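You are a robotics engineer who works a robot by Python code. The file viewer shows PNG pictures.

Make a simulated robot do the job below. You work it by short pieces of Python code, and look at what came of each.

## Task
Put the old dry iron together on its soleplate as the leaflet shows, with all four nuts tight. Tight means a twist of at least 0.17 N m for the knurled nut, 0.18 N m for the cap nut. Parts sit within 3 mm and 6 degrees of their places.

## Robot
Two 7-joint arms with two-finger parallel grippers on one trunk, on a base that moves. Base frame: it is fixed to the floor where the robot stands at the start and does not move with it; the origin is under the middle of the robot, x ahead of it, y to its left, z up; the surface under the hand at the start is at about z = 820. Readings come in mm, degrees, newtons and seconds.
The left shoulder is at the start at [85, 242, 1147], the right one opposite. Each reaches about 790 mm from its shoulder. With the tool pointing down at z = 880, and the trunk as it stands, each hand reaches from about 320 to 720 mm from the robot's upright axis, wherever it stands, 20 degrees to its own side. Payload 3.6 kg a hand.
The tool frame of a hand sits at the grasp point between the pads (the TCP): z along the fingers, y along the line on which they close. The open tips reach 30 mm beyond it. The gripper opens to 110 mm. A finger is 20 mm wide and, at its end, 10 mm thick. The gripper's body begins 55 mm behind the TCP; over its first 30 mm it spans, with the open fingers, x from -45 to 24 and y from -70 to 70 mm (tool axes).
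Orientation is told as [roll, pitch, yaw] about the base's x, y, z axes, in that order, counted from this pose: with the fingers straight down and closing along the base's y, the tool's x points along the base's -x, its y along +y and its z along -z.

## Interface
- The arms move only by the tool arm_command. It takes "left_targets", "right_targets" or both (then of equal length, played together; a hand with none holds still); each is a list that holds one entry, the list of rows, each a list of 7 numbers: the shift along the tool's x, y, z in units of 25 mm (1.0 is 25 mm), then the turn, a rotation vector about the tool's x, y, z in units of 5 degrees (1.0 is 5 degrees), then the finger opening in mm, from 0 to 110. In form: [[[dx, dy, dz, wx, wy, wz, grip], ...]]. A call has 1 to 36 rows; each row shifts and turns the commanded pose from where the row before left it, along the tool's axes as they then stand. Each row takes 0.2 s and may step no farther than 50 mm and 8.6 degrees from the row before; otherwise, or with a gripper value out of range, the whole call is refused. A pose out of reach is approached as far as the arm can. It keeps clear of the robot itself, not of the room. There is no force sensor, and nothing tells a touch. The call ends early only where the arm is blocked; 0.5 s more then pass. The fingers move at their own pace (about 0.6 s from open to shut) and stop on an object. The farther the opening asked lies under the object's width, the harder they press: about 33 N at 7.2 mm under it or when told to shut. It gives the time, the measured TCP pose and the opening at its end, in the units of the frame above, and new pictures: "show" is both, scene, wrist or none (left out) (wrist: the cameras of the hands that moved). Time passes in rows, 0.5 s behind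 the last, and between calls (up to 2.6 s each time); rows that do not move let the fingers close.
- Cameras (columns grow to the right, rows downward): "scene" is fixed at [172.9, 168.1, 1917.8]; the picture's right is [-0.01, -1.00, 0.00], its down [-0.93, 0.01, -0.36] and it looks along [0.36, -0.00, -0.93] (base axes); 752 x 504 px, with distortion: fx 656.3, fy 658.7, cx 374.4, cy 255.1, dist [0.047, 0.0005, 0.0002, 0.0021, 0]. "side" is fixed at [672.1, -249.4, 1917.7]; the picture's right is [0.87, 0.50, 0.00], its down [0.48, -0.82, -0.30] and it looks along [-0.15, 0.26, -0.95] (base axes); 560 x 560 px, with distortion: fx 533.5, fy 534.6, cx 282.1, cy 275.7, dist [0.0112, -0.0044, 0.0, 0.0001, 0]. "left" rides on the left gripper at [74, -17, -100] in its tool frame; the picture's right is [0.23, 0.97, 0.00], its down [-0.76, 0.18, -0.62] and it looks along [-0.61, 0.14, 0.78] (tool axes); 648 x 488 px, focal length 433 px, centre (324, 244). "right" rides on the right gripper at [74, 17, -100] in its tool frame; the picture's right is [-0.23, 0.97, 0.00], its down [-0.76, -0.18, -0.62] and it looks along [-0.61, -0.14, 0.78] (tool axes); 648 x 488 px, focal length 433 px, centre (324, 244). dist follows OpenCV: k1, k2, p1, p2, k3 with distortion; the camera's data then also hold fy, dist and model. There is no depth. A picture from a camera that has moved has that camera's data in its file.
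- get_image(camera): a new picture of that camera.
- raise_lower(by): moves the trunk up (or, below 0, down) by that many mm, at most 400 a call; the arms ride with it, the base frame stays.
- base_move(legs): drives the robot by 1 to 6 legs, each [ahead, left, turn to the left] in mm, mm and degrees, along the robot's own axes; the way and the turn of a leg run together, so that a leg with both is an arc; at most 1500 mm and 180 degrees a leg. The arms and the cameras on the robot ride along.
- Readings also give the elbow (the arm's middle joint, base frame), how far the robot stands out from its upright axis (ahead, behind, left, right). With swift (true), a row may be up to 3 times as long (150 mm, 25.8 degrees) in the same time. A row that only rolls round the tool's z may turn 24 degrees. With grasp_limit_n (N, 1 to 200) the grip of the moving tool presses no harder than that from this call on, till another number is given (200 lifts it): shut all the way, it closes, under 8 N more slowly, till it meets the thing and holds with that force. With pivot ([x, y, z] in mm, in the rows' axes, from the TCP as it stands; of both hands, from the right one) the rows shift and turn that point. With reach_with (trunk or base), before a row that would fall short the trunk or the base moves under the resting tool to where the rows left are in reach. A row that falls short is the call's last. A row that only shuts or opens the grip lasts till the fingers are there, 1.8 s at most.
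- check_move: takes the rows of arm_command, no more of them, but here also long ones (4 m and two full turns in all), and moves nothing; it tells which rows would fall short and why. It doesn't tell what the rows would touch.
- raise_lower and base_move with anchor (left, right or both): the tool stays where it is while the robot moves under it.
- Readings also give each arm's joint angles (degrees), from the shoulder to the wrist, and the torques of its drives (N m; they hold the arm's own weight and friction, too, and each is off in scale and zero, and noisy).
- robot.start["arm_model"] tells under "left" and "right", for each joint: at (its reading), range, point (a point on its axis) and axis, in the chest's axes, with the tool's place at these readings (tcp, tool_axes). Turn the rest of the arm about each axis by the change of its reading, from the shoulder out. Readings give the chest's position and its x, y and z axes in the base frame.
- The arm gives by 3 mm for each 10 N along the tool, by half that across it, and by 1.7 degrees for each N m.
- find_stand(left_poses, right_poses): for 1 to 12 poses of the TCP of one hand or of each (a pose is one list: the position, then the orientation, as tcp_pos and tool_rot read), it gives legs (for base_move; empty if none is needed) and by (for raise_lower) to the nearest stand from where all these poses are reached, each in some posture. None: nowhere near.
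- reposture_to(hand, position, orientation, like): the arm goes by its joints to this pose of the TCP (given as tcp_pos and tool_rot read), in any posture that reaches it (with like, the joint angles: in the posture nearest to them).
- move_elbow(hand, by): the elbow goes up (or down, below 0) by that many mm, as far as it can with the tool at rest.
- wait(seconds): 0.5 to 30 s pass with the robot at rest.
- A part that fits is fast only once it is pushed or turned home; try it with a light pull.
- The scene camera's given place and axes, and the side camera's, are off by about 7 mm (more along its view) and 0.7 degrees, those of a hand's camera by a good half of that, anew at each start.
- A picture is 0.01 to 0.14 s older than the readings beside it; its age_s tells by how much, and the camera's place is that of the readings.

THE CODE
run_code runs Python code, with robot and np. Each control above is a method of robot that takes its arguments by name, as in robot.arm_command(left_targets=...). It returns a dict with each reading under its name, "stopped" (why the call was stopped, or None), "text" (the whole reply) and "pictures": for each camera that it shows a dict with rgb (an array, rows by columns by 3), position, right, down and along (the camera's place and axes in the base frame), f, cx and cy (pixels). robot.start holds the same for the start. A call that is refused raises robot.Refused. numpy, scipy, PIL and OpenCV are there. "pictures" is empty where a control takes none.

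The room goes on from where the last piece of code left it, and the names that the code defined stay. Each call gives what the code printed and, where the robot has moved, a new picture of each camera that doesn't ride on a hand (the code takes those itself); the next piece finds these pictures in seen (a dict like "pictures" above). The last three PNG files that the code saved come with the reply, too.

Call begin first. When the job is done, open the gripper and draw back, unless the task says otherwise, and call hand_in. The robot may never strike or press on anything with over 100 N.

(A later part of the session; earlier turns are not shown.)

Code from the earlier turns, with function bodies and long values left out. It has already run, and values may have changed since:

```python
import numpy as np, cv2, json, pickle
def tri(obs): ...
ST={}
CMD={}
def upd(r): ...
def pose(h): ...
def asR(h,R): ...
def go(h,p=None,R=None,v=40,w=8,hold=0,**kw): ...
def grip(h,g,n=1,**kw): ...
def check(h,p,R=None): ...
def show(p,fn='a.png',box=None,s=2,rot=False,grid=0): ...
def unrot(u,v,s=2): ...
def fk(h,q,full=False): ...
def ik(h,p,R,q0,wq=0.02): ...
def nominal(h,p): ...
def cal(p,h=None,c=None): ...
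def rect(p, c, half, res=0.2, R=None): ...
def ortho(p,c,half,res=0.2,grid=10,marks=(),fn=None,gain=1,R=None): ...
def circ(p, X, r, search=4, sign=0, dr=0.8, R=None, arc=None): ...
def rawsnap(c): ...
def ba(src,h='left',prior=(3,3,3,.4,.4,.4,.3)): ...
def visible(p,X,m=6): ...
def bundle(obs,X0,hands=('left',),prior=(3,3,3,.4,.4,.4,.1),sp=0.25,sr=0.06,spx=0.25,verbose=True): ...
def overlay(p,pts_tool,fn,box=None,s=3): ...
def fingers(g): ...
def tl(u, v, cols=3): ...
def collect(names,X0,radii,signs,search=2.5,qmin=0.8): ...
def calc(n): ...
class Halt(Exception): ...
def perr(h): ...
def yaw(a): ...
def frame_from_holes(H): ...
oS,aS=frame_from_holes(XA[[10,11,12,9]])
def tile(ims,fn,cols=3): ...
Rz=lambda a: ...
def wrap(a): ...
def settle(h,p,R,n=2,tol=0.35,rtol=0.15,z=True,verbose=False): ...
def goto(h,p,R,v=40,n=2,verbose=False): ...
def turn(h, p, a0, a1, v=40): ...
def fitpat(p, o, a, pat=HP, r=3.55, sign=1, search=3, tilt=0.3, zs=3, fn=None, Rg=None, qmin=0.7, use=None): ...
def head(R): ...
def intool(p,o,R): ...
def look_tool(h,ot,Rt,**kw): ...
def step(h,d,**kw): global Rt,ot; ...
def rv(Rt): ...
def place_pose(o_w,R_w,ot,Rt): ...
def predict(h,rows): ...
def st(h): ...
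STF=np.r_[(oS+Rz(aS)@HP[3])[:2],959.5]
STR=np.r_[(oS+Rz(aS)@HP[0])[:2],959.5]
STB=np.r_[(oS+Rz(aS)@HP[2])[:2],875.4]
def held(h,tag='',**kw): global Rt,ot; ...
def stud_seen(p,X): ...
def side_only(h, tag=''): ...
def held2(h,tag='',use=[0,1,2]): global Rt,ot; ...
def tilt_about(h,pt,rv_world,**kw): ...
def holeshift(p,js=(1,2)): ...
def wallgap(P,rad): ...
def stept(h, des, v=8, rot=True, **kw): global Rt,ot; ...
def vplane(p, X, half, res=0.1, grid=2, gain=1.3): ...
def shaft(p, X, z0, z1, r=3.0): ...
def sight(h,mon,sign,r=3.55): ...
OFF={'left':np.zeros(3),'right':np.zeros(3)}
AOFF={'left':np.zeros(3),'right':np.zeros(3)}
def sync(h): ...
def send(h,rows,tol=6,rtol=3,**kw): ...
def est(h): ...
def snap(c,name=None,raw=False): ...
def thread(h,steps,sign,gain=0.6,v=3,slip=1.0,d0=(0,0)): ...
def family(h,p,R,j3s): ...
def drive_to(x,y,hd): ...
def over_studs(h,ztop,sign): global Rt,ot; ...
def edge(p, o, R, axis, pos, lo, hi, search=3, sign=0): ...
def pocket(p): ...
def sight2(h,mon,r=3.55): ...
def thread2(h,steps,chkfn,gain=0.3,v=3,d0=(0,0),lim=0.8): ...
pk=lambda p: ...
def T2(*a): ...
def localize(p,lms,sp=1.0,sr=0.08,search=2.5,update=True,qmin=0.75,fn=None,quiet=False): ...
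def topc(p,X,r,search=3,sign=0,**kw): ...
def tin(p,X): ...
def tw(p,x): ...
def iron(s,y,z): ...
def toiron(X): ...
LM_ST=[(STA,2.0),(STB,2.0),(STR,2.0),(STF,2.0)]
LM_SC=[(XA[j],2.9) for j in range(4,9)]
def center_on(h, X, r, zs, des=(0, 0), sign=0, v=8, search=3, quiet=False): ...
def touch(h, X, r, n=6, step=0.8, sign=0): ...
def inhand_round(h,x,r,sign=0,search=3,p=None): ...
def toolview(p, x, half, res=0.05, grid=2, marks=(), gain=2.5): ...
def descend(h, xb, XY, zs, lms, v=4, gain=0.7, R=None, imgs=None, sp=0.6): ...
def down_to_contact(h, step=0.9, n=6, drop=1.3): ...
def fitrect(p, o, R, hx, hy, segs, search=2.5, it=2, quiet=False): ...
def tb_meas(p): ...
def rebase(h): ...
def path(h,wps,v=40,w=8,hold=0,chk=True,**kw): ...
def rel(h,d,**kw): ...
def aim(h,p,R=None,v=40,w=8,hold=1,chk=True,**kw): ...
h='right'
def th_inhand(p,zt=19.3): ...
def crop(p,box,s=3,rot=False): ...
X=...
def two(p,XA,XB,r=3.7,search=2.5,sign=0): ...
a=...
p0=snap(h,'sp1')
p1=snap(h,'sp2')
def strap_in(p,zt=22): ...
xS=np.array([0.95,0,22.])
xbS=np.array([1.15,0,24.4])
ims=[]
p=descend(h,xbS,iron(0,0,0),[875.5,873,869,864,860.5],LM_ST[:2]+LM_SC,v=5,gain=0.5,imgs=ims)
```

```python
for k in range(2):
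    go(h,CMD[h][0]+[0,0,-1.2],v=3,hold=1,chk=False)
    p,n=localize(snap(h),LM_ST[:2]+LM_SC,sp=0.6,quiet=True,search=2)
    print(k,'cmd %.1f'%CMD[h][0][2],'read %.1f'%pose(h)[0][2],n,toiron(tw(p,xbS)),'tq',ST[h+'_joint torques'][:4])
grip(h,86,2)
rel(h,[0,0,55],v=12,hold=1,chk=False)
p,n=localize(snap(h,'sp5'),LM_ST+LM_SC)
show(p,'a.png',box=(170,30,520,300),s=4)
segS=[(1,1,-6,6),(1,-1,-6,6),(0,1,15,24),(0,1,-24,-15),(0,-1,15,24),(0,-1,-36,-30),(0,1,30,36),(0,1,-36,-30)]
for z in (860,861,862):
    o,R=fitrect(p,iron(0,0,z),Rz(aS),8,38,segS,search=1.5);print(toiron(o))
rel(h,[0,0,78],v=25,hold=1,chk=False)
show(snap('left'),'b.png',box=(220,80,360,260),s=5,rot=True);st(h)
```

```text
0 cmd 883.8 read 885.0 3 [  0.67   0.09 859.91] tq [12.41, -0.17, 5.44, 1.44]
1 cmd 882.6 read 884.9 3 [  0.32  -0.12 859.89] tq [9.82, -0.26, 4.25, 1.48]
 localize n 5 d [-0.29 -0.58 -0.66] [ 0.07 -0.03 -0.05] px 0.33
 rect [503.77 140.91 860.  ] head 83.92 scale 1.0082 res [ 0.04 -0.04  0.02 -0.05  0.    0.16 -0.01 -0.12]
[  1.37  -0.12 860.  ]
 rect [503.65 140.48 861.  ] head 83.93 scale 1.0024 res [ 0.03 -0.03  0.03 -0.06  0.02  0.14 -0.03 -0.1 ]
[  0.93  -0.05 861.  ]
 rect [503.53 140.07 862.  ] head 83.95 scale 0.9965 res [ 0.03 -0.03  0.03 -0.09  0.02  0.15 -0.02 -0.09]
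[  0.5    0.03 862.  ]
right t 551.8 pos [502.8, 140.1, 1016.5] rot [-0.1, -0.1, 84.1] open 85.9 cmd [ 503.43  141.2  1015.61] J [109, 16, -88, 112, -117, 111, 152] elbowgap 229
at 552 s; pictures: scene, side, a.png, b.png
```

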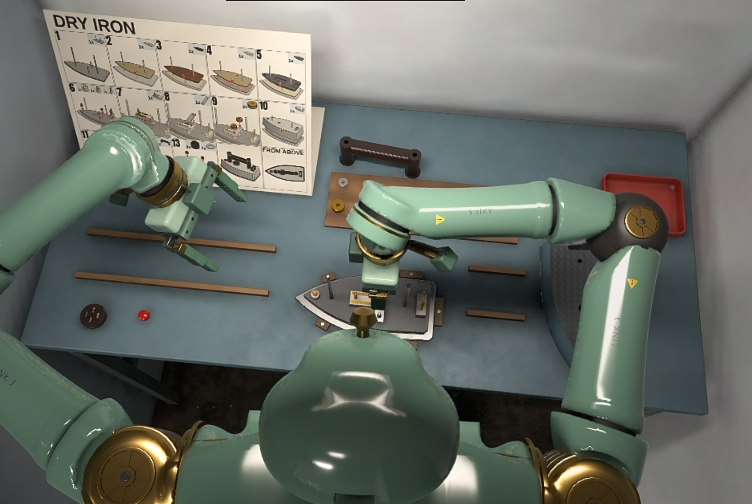

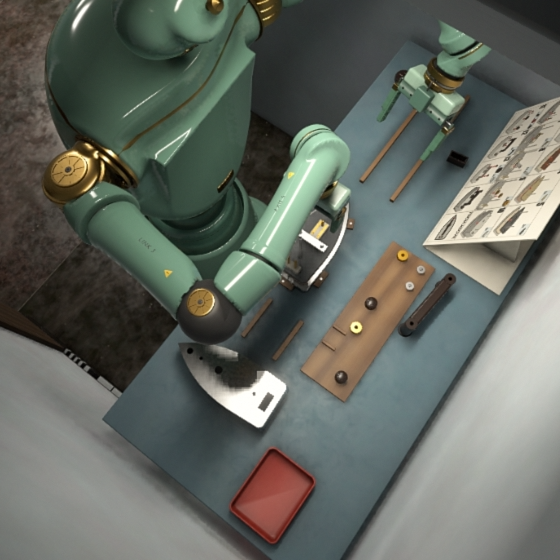

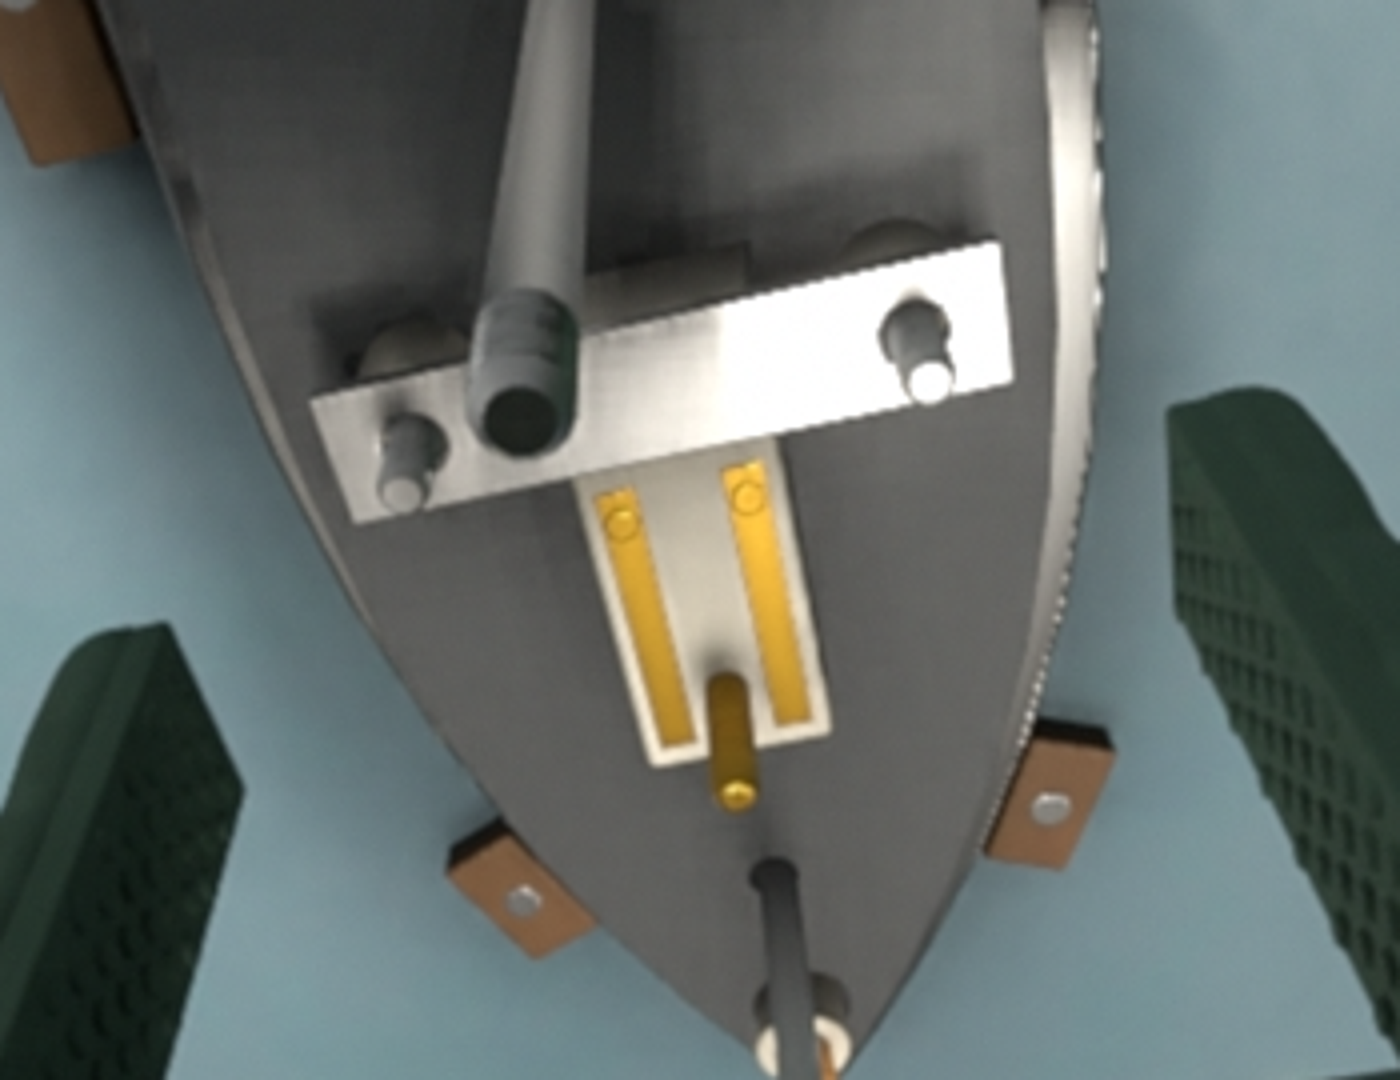

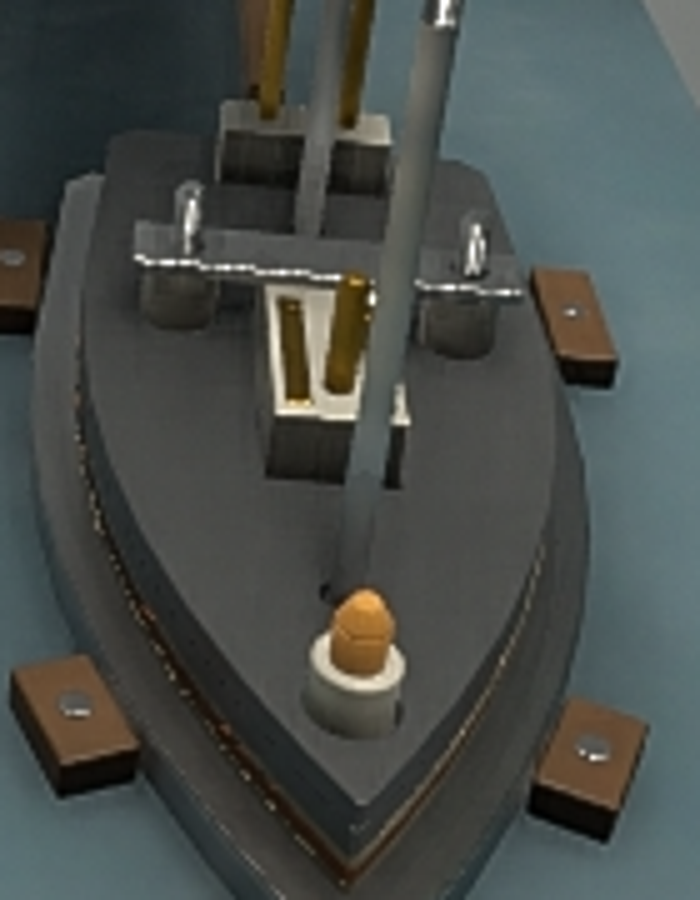

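```python
print([ (j['range']) for j in robot.start['arm_model']['right']['joints']] if 'joints' in robot.start['arm_model']['right'] else robot.start['arm_model']['right'])
grip(h,34)
aim(h,[620,60,1015],yaw(130),v=40)
aim(h,[676,24.5,905],yaw(165),v=35)
p=snap(h,'n20');print(topc(p,[676,24.5,841.6],3.7,search=3),topc(p,[676,24.5,841.6],11.5,search=3))
show(p,'a.png',box=(230,50,430,220),s=6)
st(h);print(ST['right_joint torques'])
```

```text
{'at': [121.23, 17.83, -92.36, 94.23, -107.16, 113.19, -140.75], 'range': [[-66.0, 170.0], [-23.0, 147.0], [-147.0, 147.0], [2.0, 144.0], [-164.0, 164.0], [-164.0, 164.0], [-172.0, 172.0]], 'point': [[19.3, -173.8, 0.2], [19.3, -241.9, 0.1], [95.5, -270.5, 46.4], [281.5, -309.7, 157.9], [326.2, -227.0, 180.5], [369.7, -36.9, 197.5], [379.7, -36.9, 143.5]], 'axis': [[0.0, -1.0, -0.0001], [0.519, 0.0001, -0.8548], [0.8137, -0.3063, 0.494], [-0.5077, 0.0391, 0.8606], [0.2221, 0.9711, 0.0869], [-0.4479, 0.6704, -0.5916], [0.1819, -0.0001, -0.9833]], 'slides': [False, False, False, False, False, False, False], 'tcp': [404.3, -36.9, 10.7], 'tool_axes': [[-0.9833, -0.0003, -0.1819], [-0.0003, 1.0, -0.0001], [0.1819, -0.0001, -0.9833]]}
(array([675.9,  23.9, 841.6]), np.float64(3.65), np.float64(1.0)) (array([676.06,  23.85, 841.6 ]), np.float64(11.42), np.float64(0.9))
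right t 559.0 pos [676.2, 25.3, 904.0] rot [-0.2, 0.2, 165.2] open 34.1 cmd [676.12  25.19 904.55] J [104, 22, -105, 79, -111, 92, 40] elbowgap 204
[16.41, 0.93, 6.48, 0.01, -0.03, -0.19, -0.07]
at 559 s; pictures: scene, side, a.png
```

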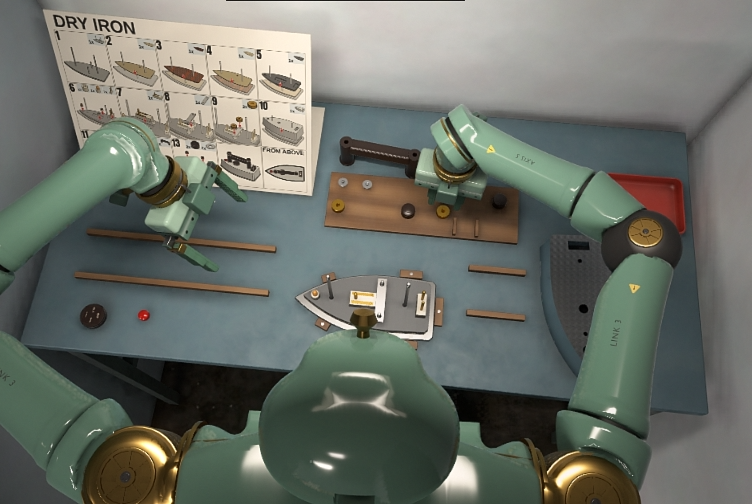

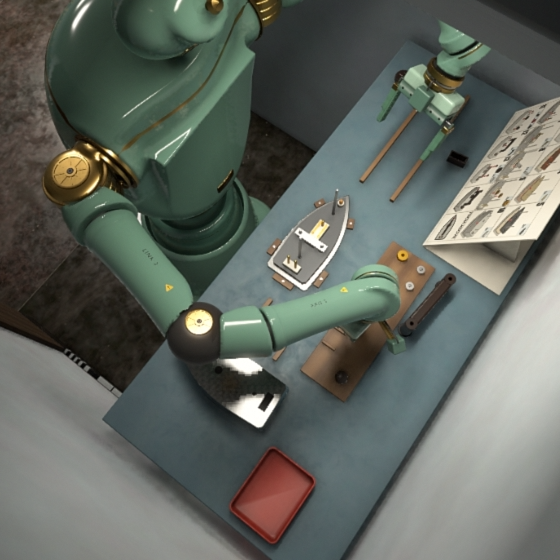

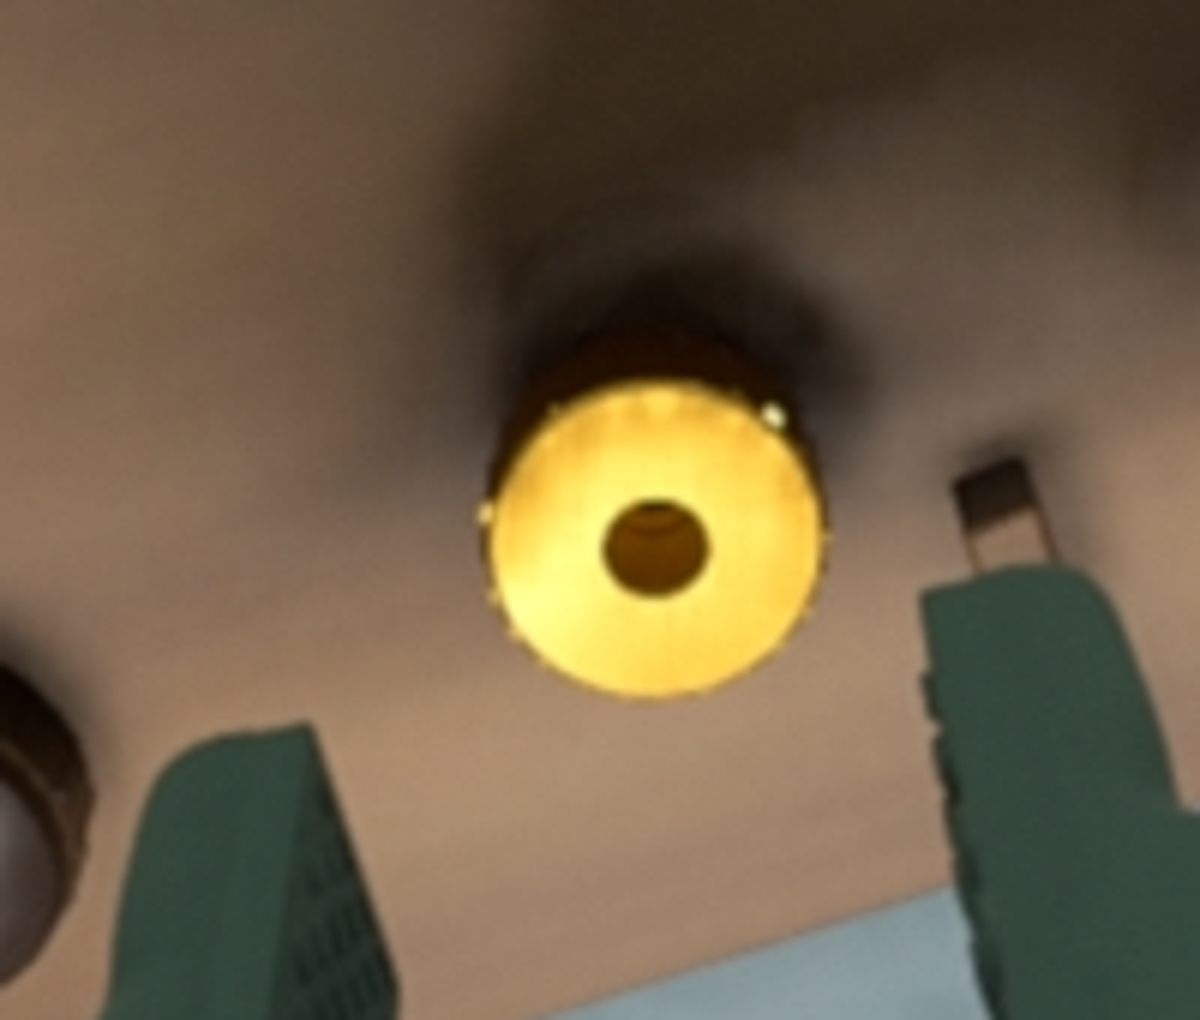

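```python
X,p=center_on(h,[675.9,23.9,841.8],3.7,[42,28,19],v=10)
print(topc(p,X,11.5,search=2))
a=tin(p,X);print(a)
if np.hypot(a[0],a[1])>0.5:
    go(h,CMD[h][0]+0.7*(p['tcp'][1]@np.r_[a[:2],0]),v=3,hold=1,chk=False);p=snap(h);X=topc(p,X,3.7,search=2)[0];print(tin(p,X))
grip(h,0,2,grasp_limit_n=15)
p0=snap(h,'n21');st(h)
rel(h,[0,0,14],v=5,hold=1,chk=False)
p1=snap(h,'n22');st(h)
for q in (p0,p1):
    for zt in (18,19): print(inhand_round(h,[0,0,zt],3.7,p=q,search=2),inhand_round(h,[0,0,zt],11.5,p=q,search=2))
tile([crop(p0,(260,120,420,260),5),crop(p1,(260,120,420,260),5)],'a.png',2)
```

```text
top [675.82  24.19 841.8 ] 3.71 1.0 in tool [-0.63  0.02 42.43]
 top [675.8   24.22 841.8 ] 3.82 0.81 in tool [-0.05 -0.23 28.07]
OFF by [-0.67 -0.81  7.15] [-0.27 -0.42  0.16]
right t 561.2 pos [674.5, 23.4, 867.9] rot [0.0, 0.5, 164.9] open 33.9 cmd [675.17  24.21 860.75] J [100, 22, -106, 77, -113, 88, 41] elbowgap 203
Traceback (most recent call last):
  File "code108", line 1, in <module>
    X,p=center_on(h,[675.9,23.9,841.8],3.7,[42,28,19],v=10)
        ~~~~~~~~~^^^^^^^^^^^^^^^^^^^^^^^^^^^^^^^^^^^^^^^^^^
  File "code73", line 6, in center_on
    t,M=est(h);aim(h,X-M@np.array([des[0],des[1],z]),M,v=v,chk=False)
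               ~~~^^^^^^^^^^^^^^^^^^^^^^^^^^^^^^^^^^^^^^^^^^^^^^^^^^^
  File "code88", line 14, in aim
    return go(h,np.array(p,float)-OFF[h],Rot.from_rotvec(-AOFF[h],degrees=True).as_matrix()@R,v=v,w=w,hold=hold,chk=chk,shift=True,**kw)
  File "code88", line 10, in path
    return _path(h,wps,v,w,hold,chk,**kw)
Halt
at 561 s; pictures: scene, side
```

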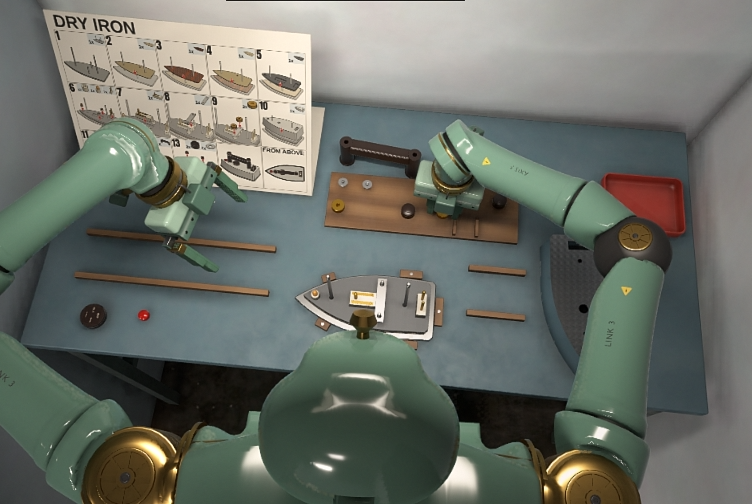

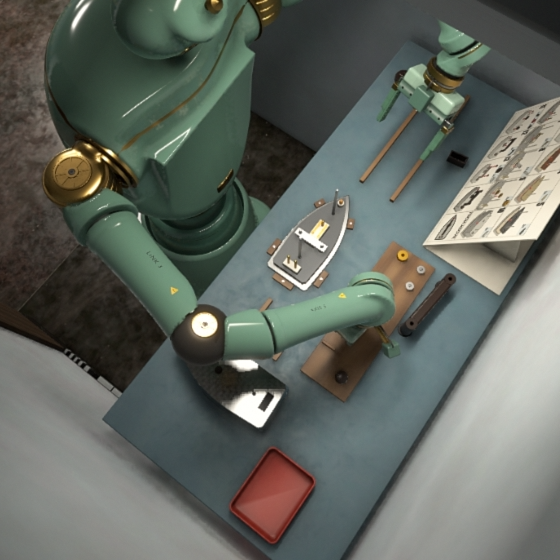

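```python
p0=snap(h,'n2x');print(ST['right_joint torques'])
go(h,CMD[h][0]+[0,0,22],v=10,hold=1,chk=False,tol=12)
p=snap(h);st(h);print(OFF[h],AOFF[h])
tile([crop(p0,(230,80,480,260),4),crop(p,(230,80,480,260),4)],'a.png',1)
print(topc(p,[675.8,24.2,841.8],3.7,search=3))
```

```text
[10.02, -0.69, 2.31, 0.2, 0.44, -0.15, -0.2]
right t 562.2 pos [676.8, 23.2, 883.9] rot [-0.3, 0.2, 165.1] open 33.9 cmd [675.17  24.21 882.75] J [102, 22, -106, 78, -112, 90, 41] elbowgap 201
[ 0.7  -0.55  1.87] [-0.02 -0.25  0.32]
(array([675.23,  23.98, 841.8 ]), np.float64(3.78), np.float64(1.0))
at 562 s; pictures: scene, side, a.png
```

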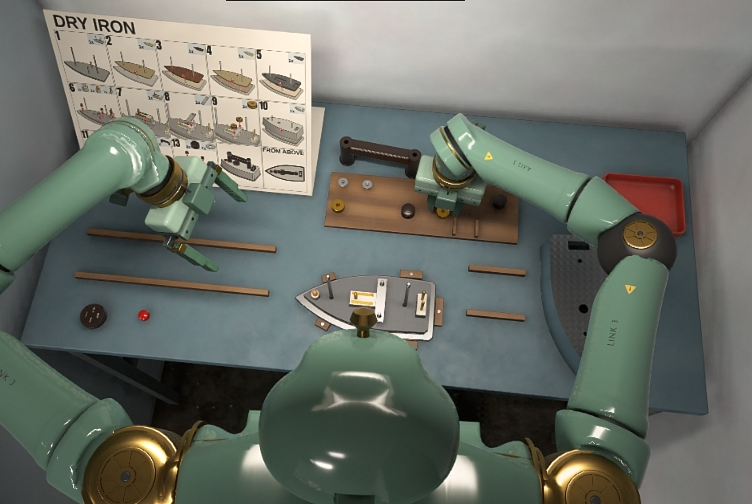

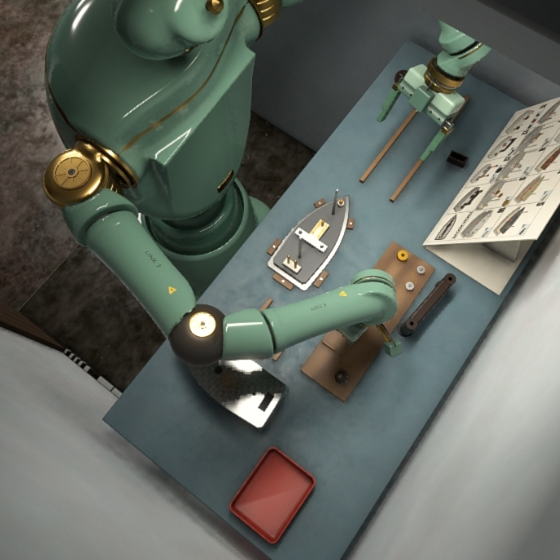

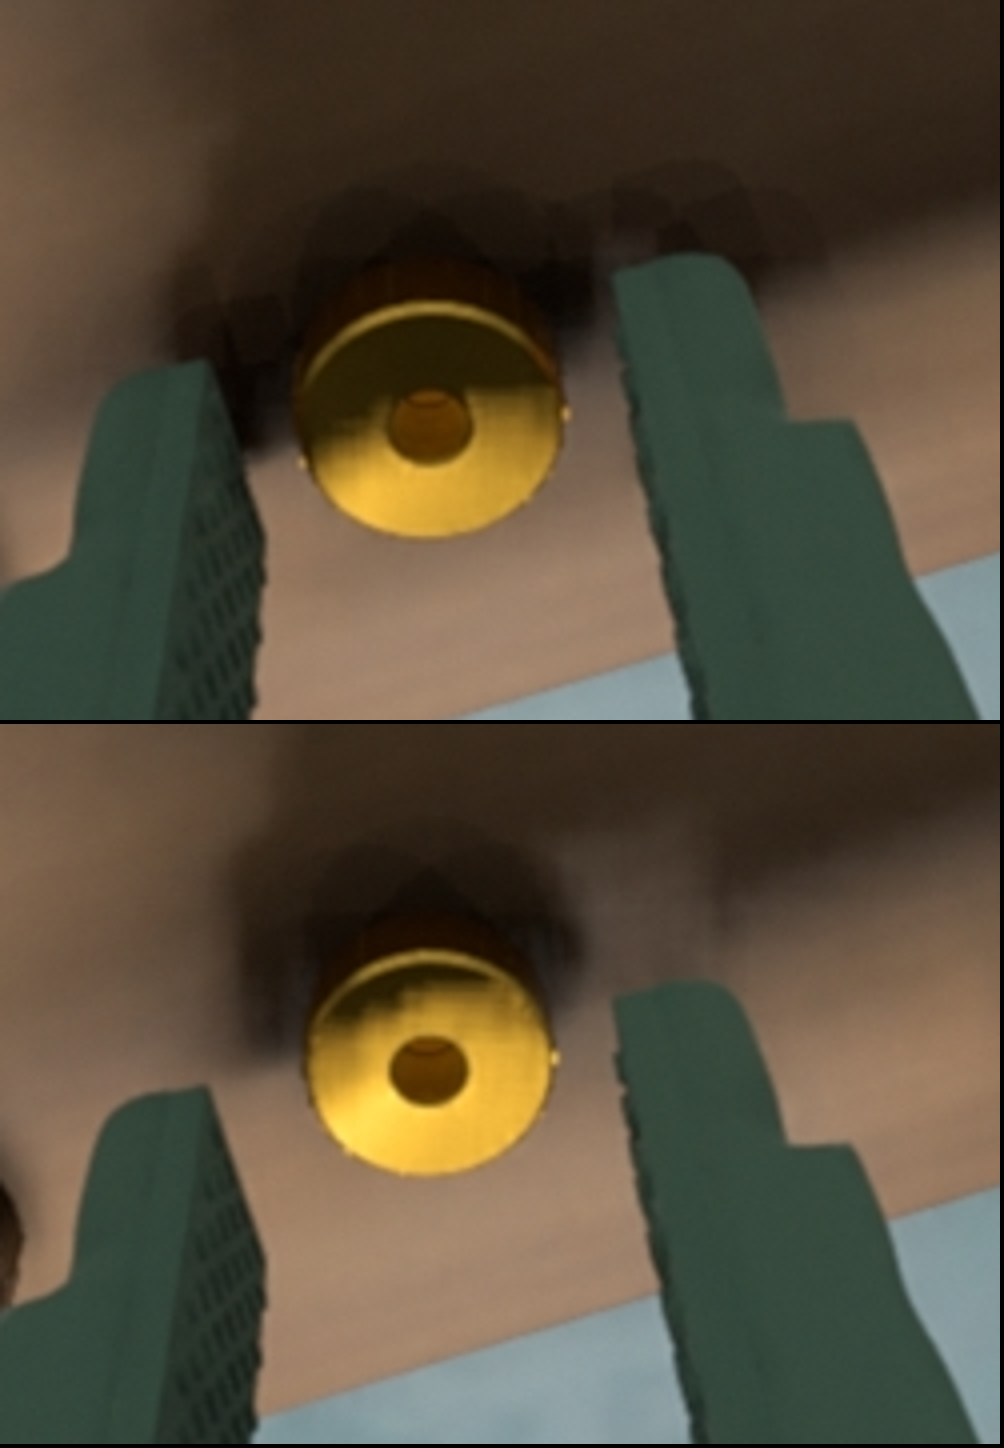

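```python
aim(h,[675.8,24.2,888],yaw(88),v=20)
def grab_round(h,X,r,zs,F,lift=14,sign=0,des=(0,0)):
    X,p=center_on(h,X,r,zs,v=10,sign=sign,des=des)
    a=tin(p,X)-np.r_[des,0]
    if np.hypot(a[0],a[1])>0.5:
        go(h,CMD[h][0]+0.7*(p['tcp'][1]@np.r_[a[:2],0]),v=3,hold=1,chk=False);p=snap(h);X=topc(p,X,r,search=2,sign=sign)[0];print(tin(p,X))
    grip(h,0,2,grasp_limit_n=F)
    p0=snap(h);st(h)
    rel(h,[0,0,lift],v=5,hold=1,chk=False)
    p1=snap(h);st(h)
    return X,p0,p1
X,p0,p1=grab_round(h,[675.8,24.2,841.8],3.7,[40,28,19],15)
for q in (p0,p1):
    for zt in (18,19): print(inhand_round(h,[0,0,zt],3.7,p=q,search=2),inhand_round(h,[0,0,zt],11.5,p=q,search=2))
tile([crop(p0,(260,120,420,260),5),crop(p1,(260,120,420,260),5)],'a.png',2)
```

```text
top [675.74  23.53 841.8 ] 3.8 1.0 in tool [ 0.81 -0.36 39.43]
 top [675.16  23.02 841.8 ] 3.8 1.0 in tool [ 0.36  0.52 27.71]
 top [675.62  23.27 841.8 ] 3.86 0.81 in tool [ 0.11 -0.23 18.78]
right t 567.7 pos [675.1, 24.5, 861.4] rot [0.4, 0.1, 87.7] open 22.8 cmd [675.59  23.84 862.92] J [95, 22, -98, 76, -121, 94, 116] elbowgap 203
right t 568.6 pos [677.0, 24.7, 875.0] rot [0.4, 0.0, 87.7] open 22.8 cmd [675.59  23.84 876.92] J [96, 22, -98, 77, -120, 95, 115] elbowgap 202
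(array([ 0.85, -0.05, 18.  ]), np.float64(3.86), np.float64(0.85)) (array([ 1.34, -0.03, 18.  ]), np.float64(11.67), np.float64(0.56))
(array([ 0.23, -0.16, 19.  ]), np.float64(3.89), np.float64(0.85)) (array([ 0.7 , -0.18, 19.  ]), np.float64(11.77), np.float64(0.58))
(array([ 0.86,  0.08, 18.  ]), np.float64(3.72), np.float64(0.73)) (array([ 1.3 , -0.08, 18.  ]), np.float64(11.62), np.float64(0.6))
(array([ 0.22, -0.02, 19.  ]), np.float64(3.74), np.float64(0.73)) (array([ 0.68, -0.21, 19.  ]), np.float64(11.72), np.float64(0.65))
at 569 s; pictures: scene, side, a.png
```

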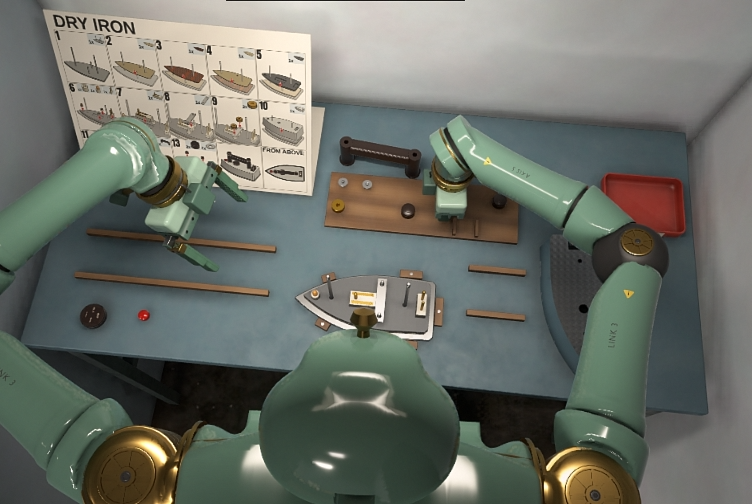

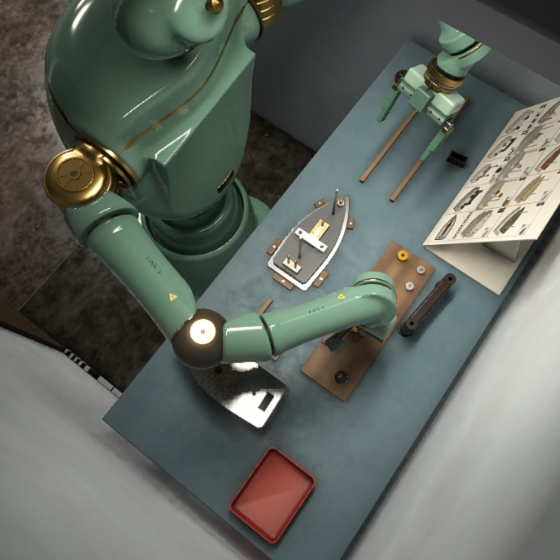

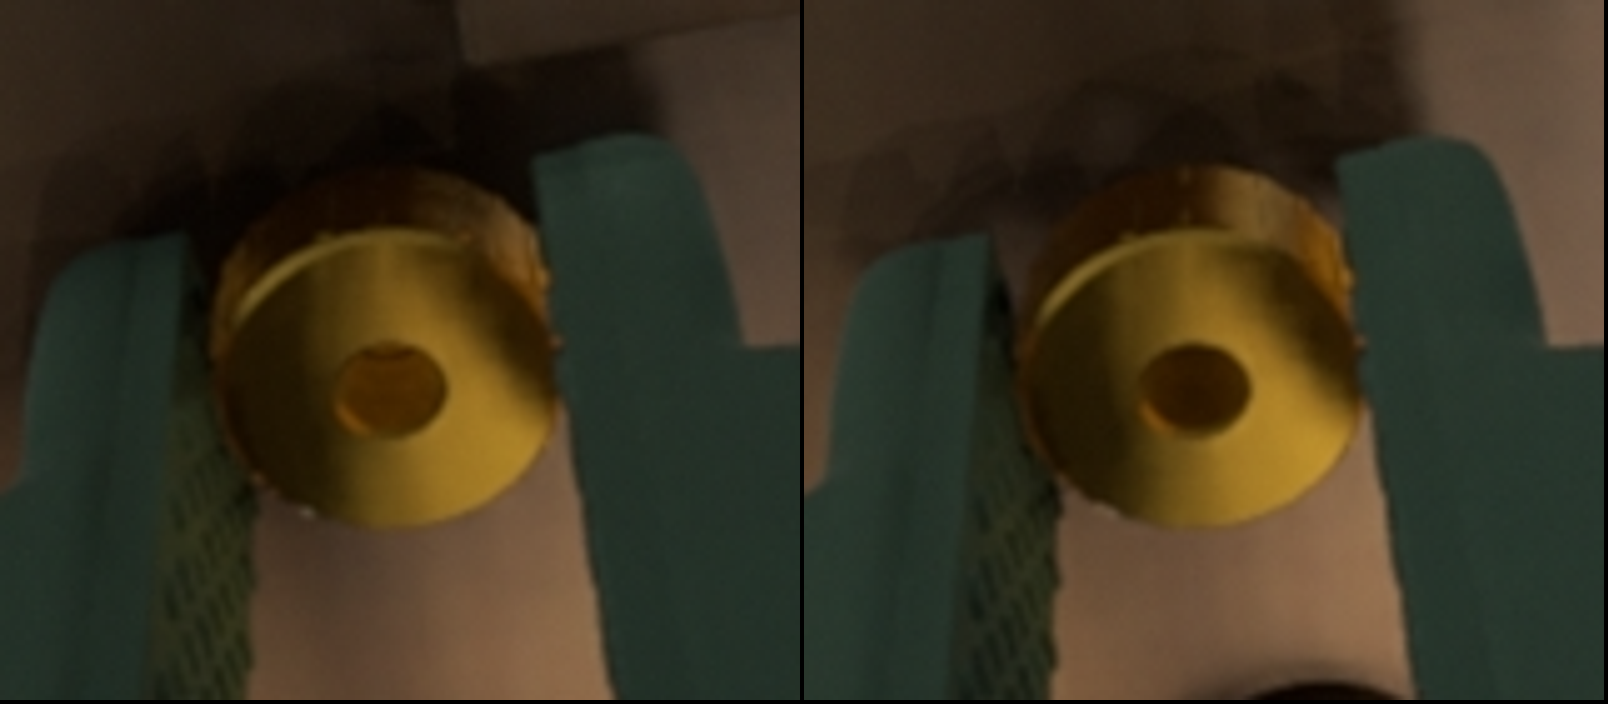

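```python
xN=np.array([0.45,-0.1,18.8]);xbN=np.array([0.45,-0.1,32.5])
aim(h,[676,24,1015],yaw(100),v=30)
aim(h,[STB[0],STB[1],1015],yaw(160),v=35)
aim(h,[STB[0],STB[1],955],yaw(160),v=15)
p,n=localize(snap(h),LM_ST+LM_SC,fn='b.png')
p=descend(h,xbN,STB,[900,885,878],LM_ST+LM_SC,v=8,gain=0.6)
print('rear stud in tool',tin(p,STR),'front',tin(p,STF))
show(p,'a.png',s=2)
show(snap('left'),'c.png',box=(200,40,360,240),s=5,rot=True);st(h)
```

```text
localize n 5 d [ 0.05 -0.02 -1.04] [0.01 0.11 0.  ] px 0.19
 z 899.6 (asked 900.0) n5 xy off [ 0.74 -0.27] tq [12.8, 1.45, 5.98, 0.01]
 z 884.9 (asked 885.0) n4 xy off [0.53 0.6 ] tq [12.2, 0.25, 6.2, 0.42]
 z 878.4 (asked 878.0) n4 xy off [-0.14 -0.26] tq [12.75, 0.08, 6.3, 0.24]
rear stud in tool [ 37.24  34.06 -48.67] front [  7.35 -88.35 -48.95]
right t 576.9 pos [476.3, 141.6, 912.0] rot [0.3, -0.3, 160.1] open 22.8 cmd [475.61 142.79 910.85] J [102, 15, -102, 117, -121, 95, 90] elbowgap 240
at 577 s; pictures: scene, side, b.png, a.png, c.png
```

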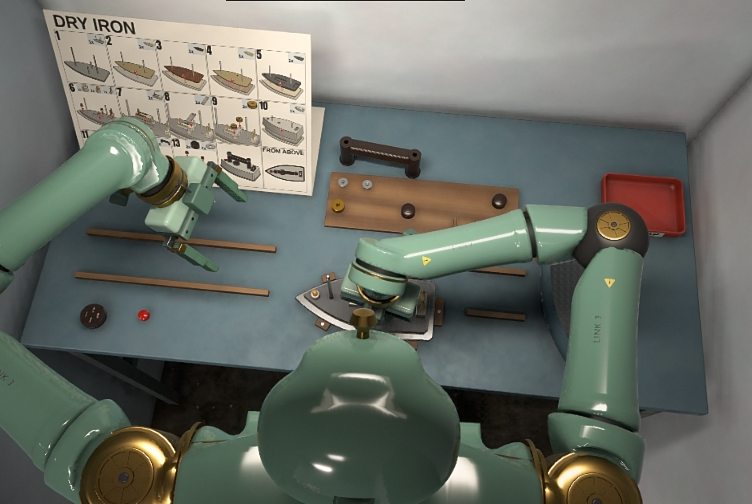

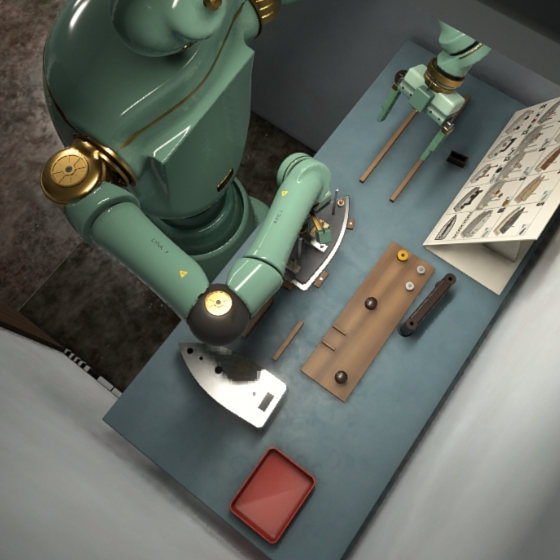

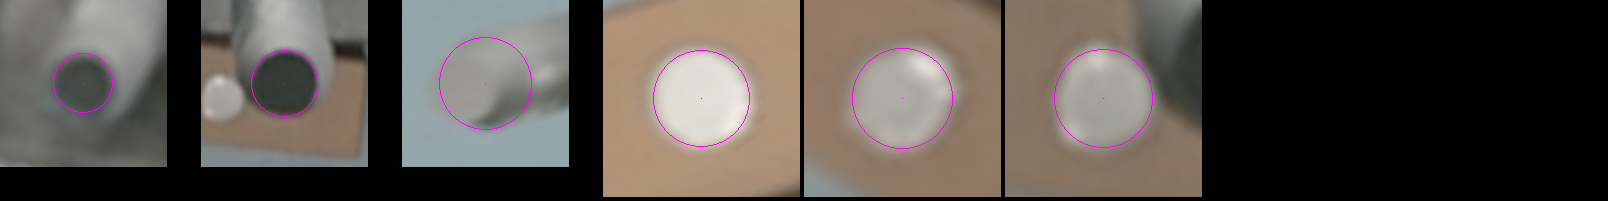

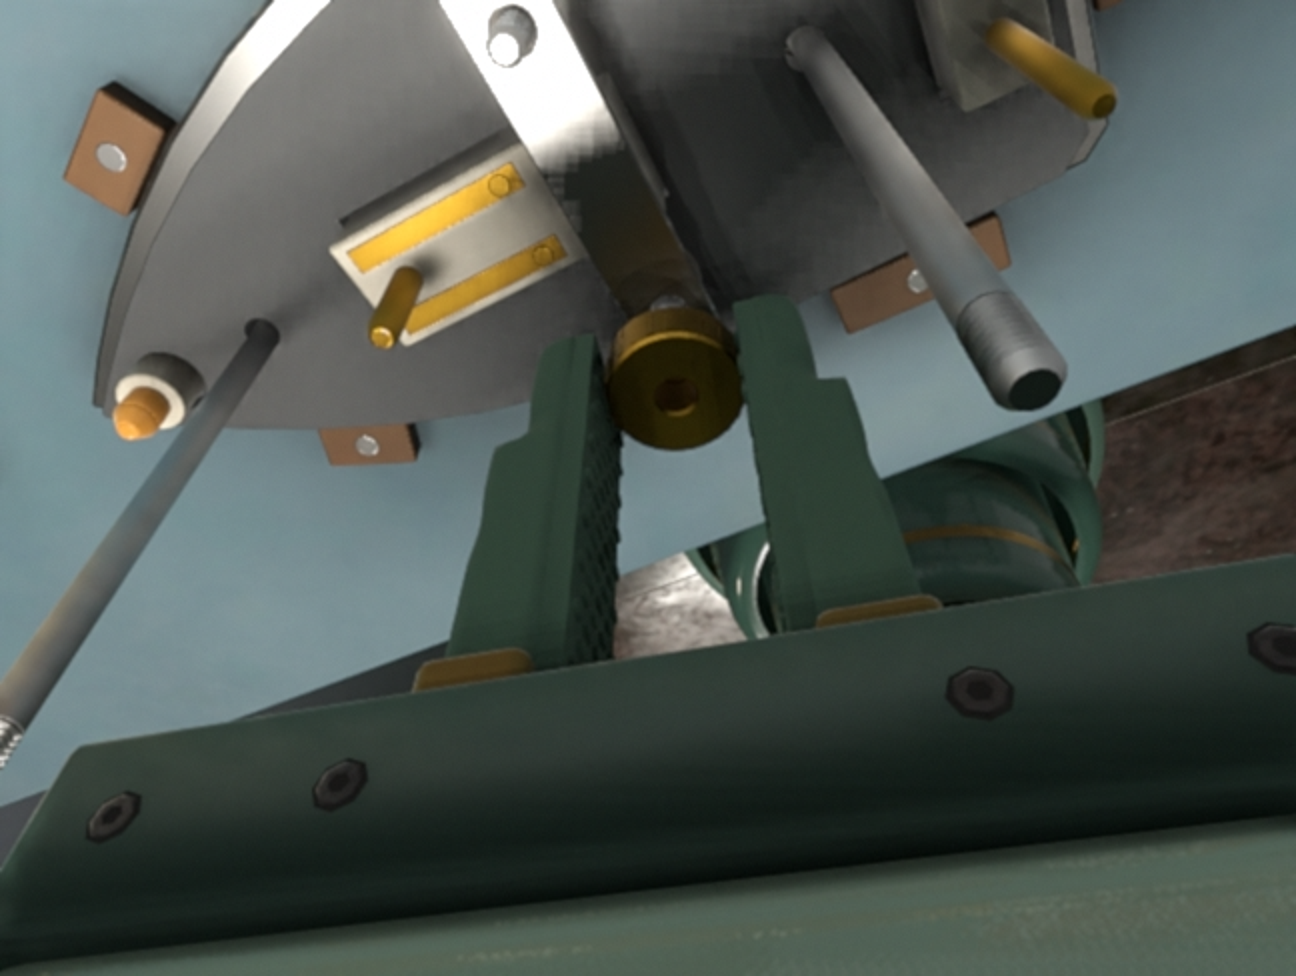

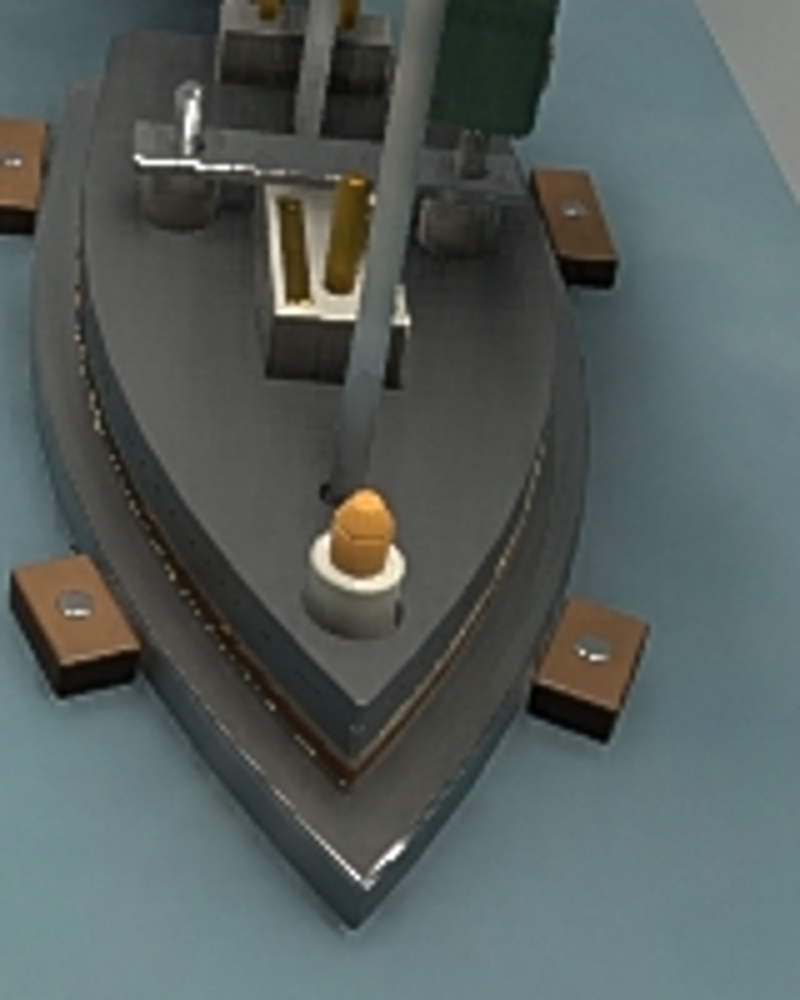

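```python
def seat(h,xb,XY,step,n,lms,gain=0.4,stall=1.5,imgs=None):
    p,_=localize(snap(h),lms,sp=0.6,quiet=True,search=2);z0=tw(p,xb)[2];c0=CMD[h][0][2];cur=tw(p,xb)
    for k in range(n):
        go(h,CMD[h][0]+np.r_[gain*(np.array(XY[:2])-cur[:2]),-step],v=3,hold=1,chk=False)
        p,m=localize(snap(h),lms,sp=1.5,quiet=True,search=2.5);cur=tw(p,xb)
        lag=(cur[2]-z0)-(CMD[h][0][2]-c0)
        print(' z %.1f lag %.1f n%d'%(cur[2],lag,m),'xy',cur[:2]-XY[:2],'tq',ST[h+'_joint torques'])
        if imgs is not None: imgs.append(p)
        if lag>stall: break
    return p
ims=[]
p=seat(h,xbN,STB,1.5,11,LM_ST+LM_SC,imgs=ims)
print(inhand_round(h,xN,3.7,p=p,search=2))
tile([crop(q,(280,120,400,240),4) for q in ims[-8:]],'a.png',4)
show(snap('left'),'c.png',box=(230,160,310,240),s=10,rot=True);st(h)
```

```text
z 876.6 lag -0.3 n4 xy [-0.04 -0.16] tq [12.69, 0.75, 6.37, 0.44, 0.17, -0.03, -0.19]
 z 875.3 lag -0.1 n4 xy [-0.3   0.06] tq [11.69, 0.08, 5.99, 0.22, 0.09, -0.24, -0.18]
 z 874.2 lag 0.3 n4 xy [-0.39  0.19] tq [11.59, 0.81, 5.16, 0.39, 0.02, -0.18, -0.29]
 z 872.9 lag 0.5 n4 xy [-0.25  0.32] tq [12.28, 0.79, 5.87, 0.07, 0.06, -0.12, -0.16]
 z 871.5 lag 0.6 n4 xy [-0.33 -0.39] tq [12.98, -0.06, 5.96, 0.73, 0.09, -0.14, -0.22]
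 z 870.0 lag 0.6 n4 xy [-0.2  -0.23] tq [12.16, 0.31, 5.77, 0.34, -0.03, -0.08, -0.16]
 z 868.4 lag 0.5 n4 xy [ 0.3  -0.07] tq [11.74, 0.23, 5.5, 0.51, 0.01, -0.16, -0.18]
 z 866.8 lag 0.4 n4 xy [-0.22  0.08] tq [12.03, 0.3, 5.35, 0.57, 0.11, -0.27, -0.19]
 z 866.1 lag 1.2 n4 xy [-0.11  0.13] tq [11.77, 0.33, 5.18, -0.23, -0.07, -0.19, -0.27]
 z 866.1 lag 2.7 n4 xy [-0.11  0.13] tq [10.76, 0.61, 4.68, 0.11, -0.31, -0.46, -0.24]
(array([ 0.18, -0.01, 18.8 ]), np.float64(3.86), np.float64(0.81))
right t 583.4 pos [475.2, 142.3, 898.3] rot [0.3, -0.4, 160.2] open 22.7 cmd [476.29 142.92 895.85] J [101, 15, -103, 116, -122, 94, 90] elbowgap 240
at 583 s; pictures: scene, side, a.png, c.png
```

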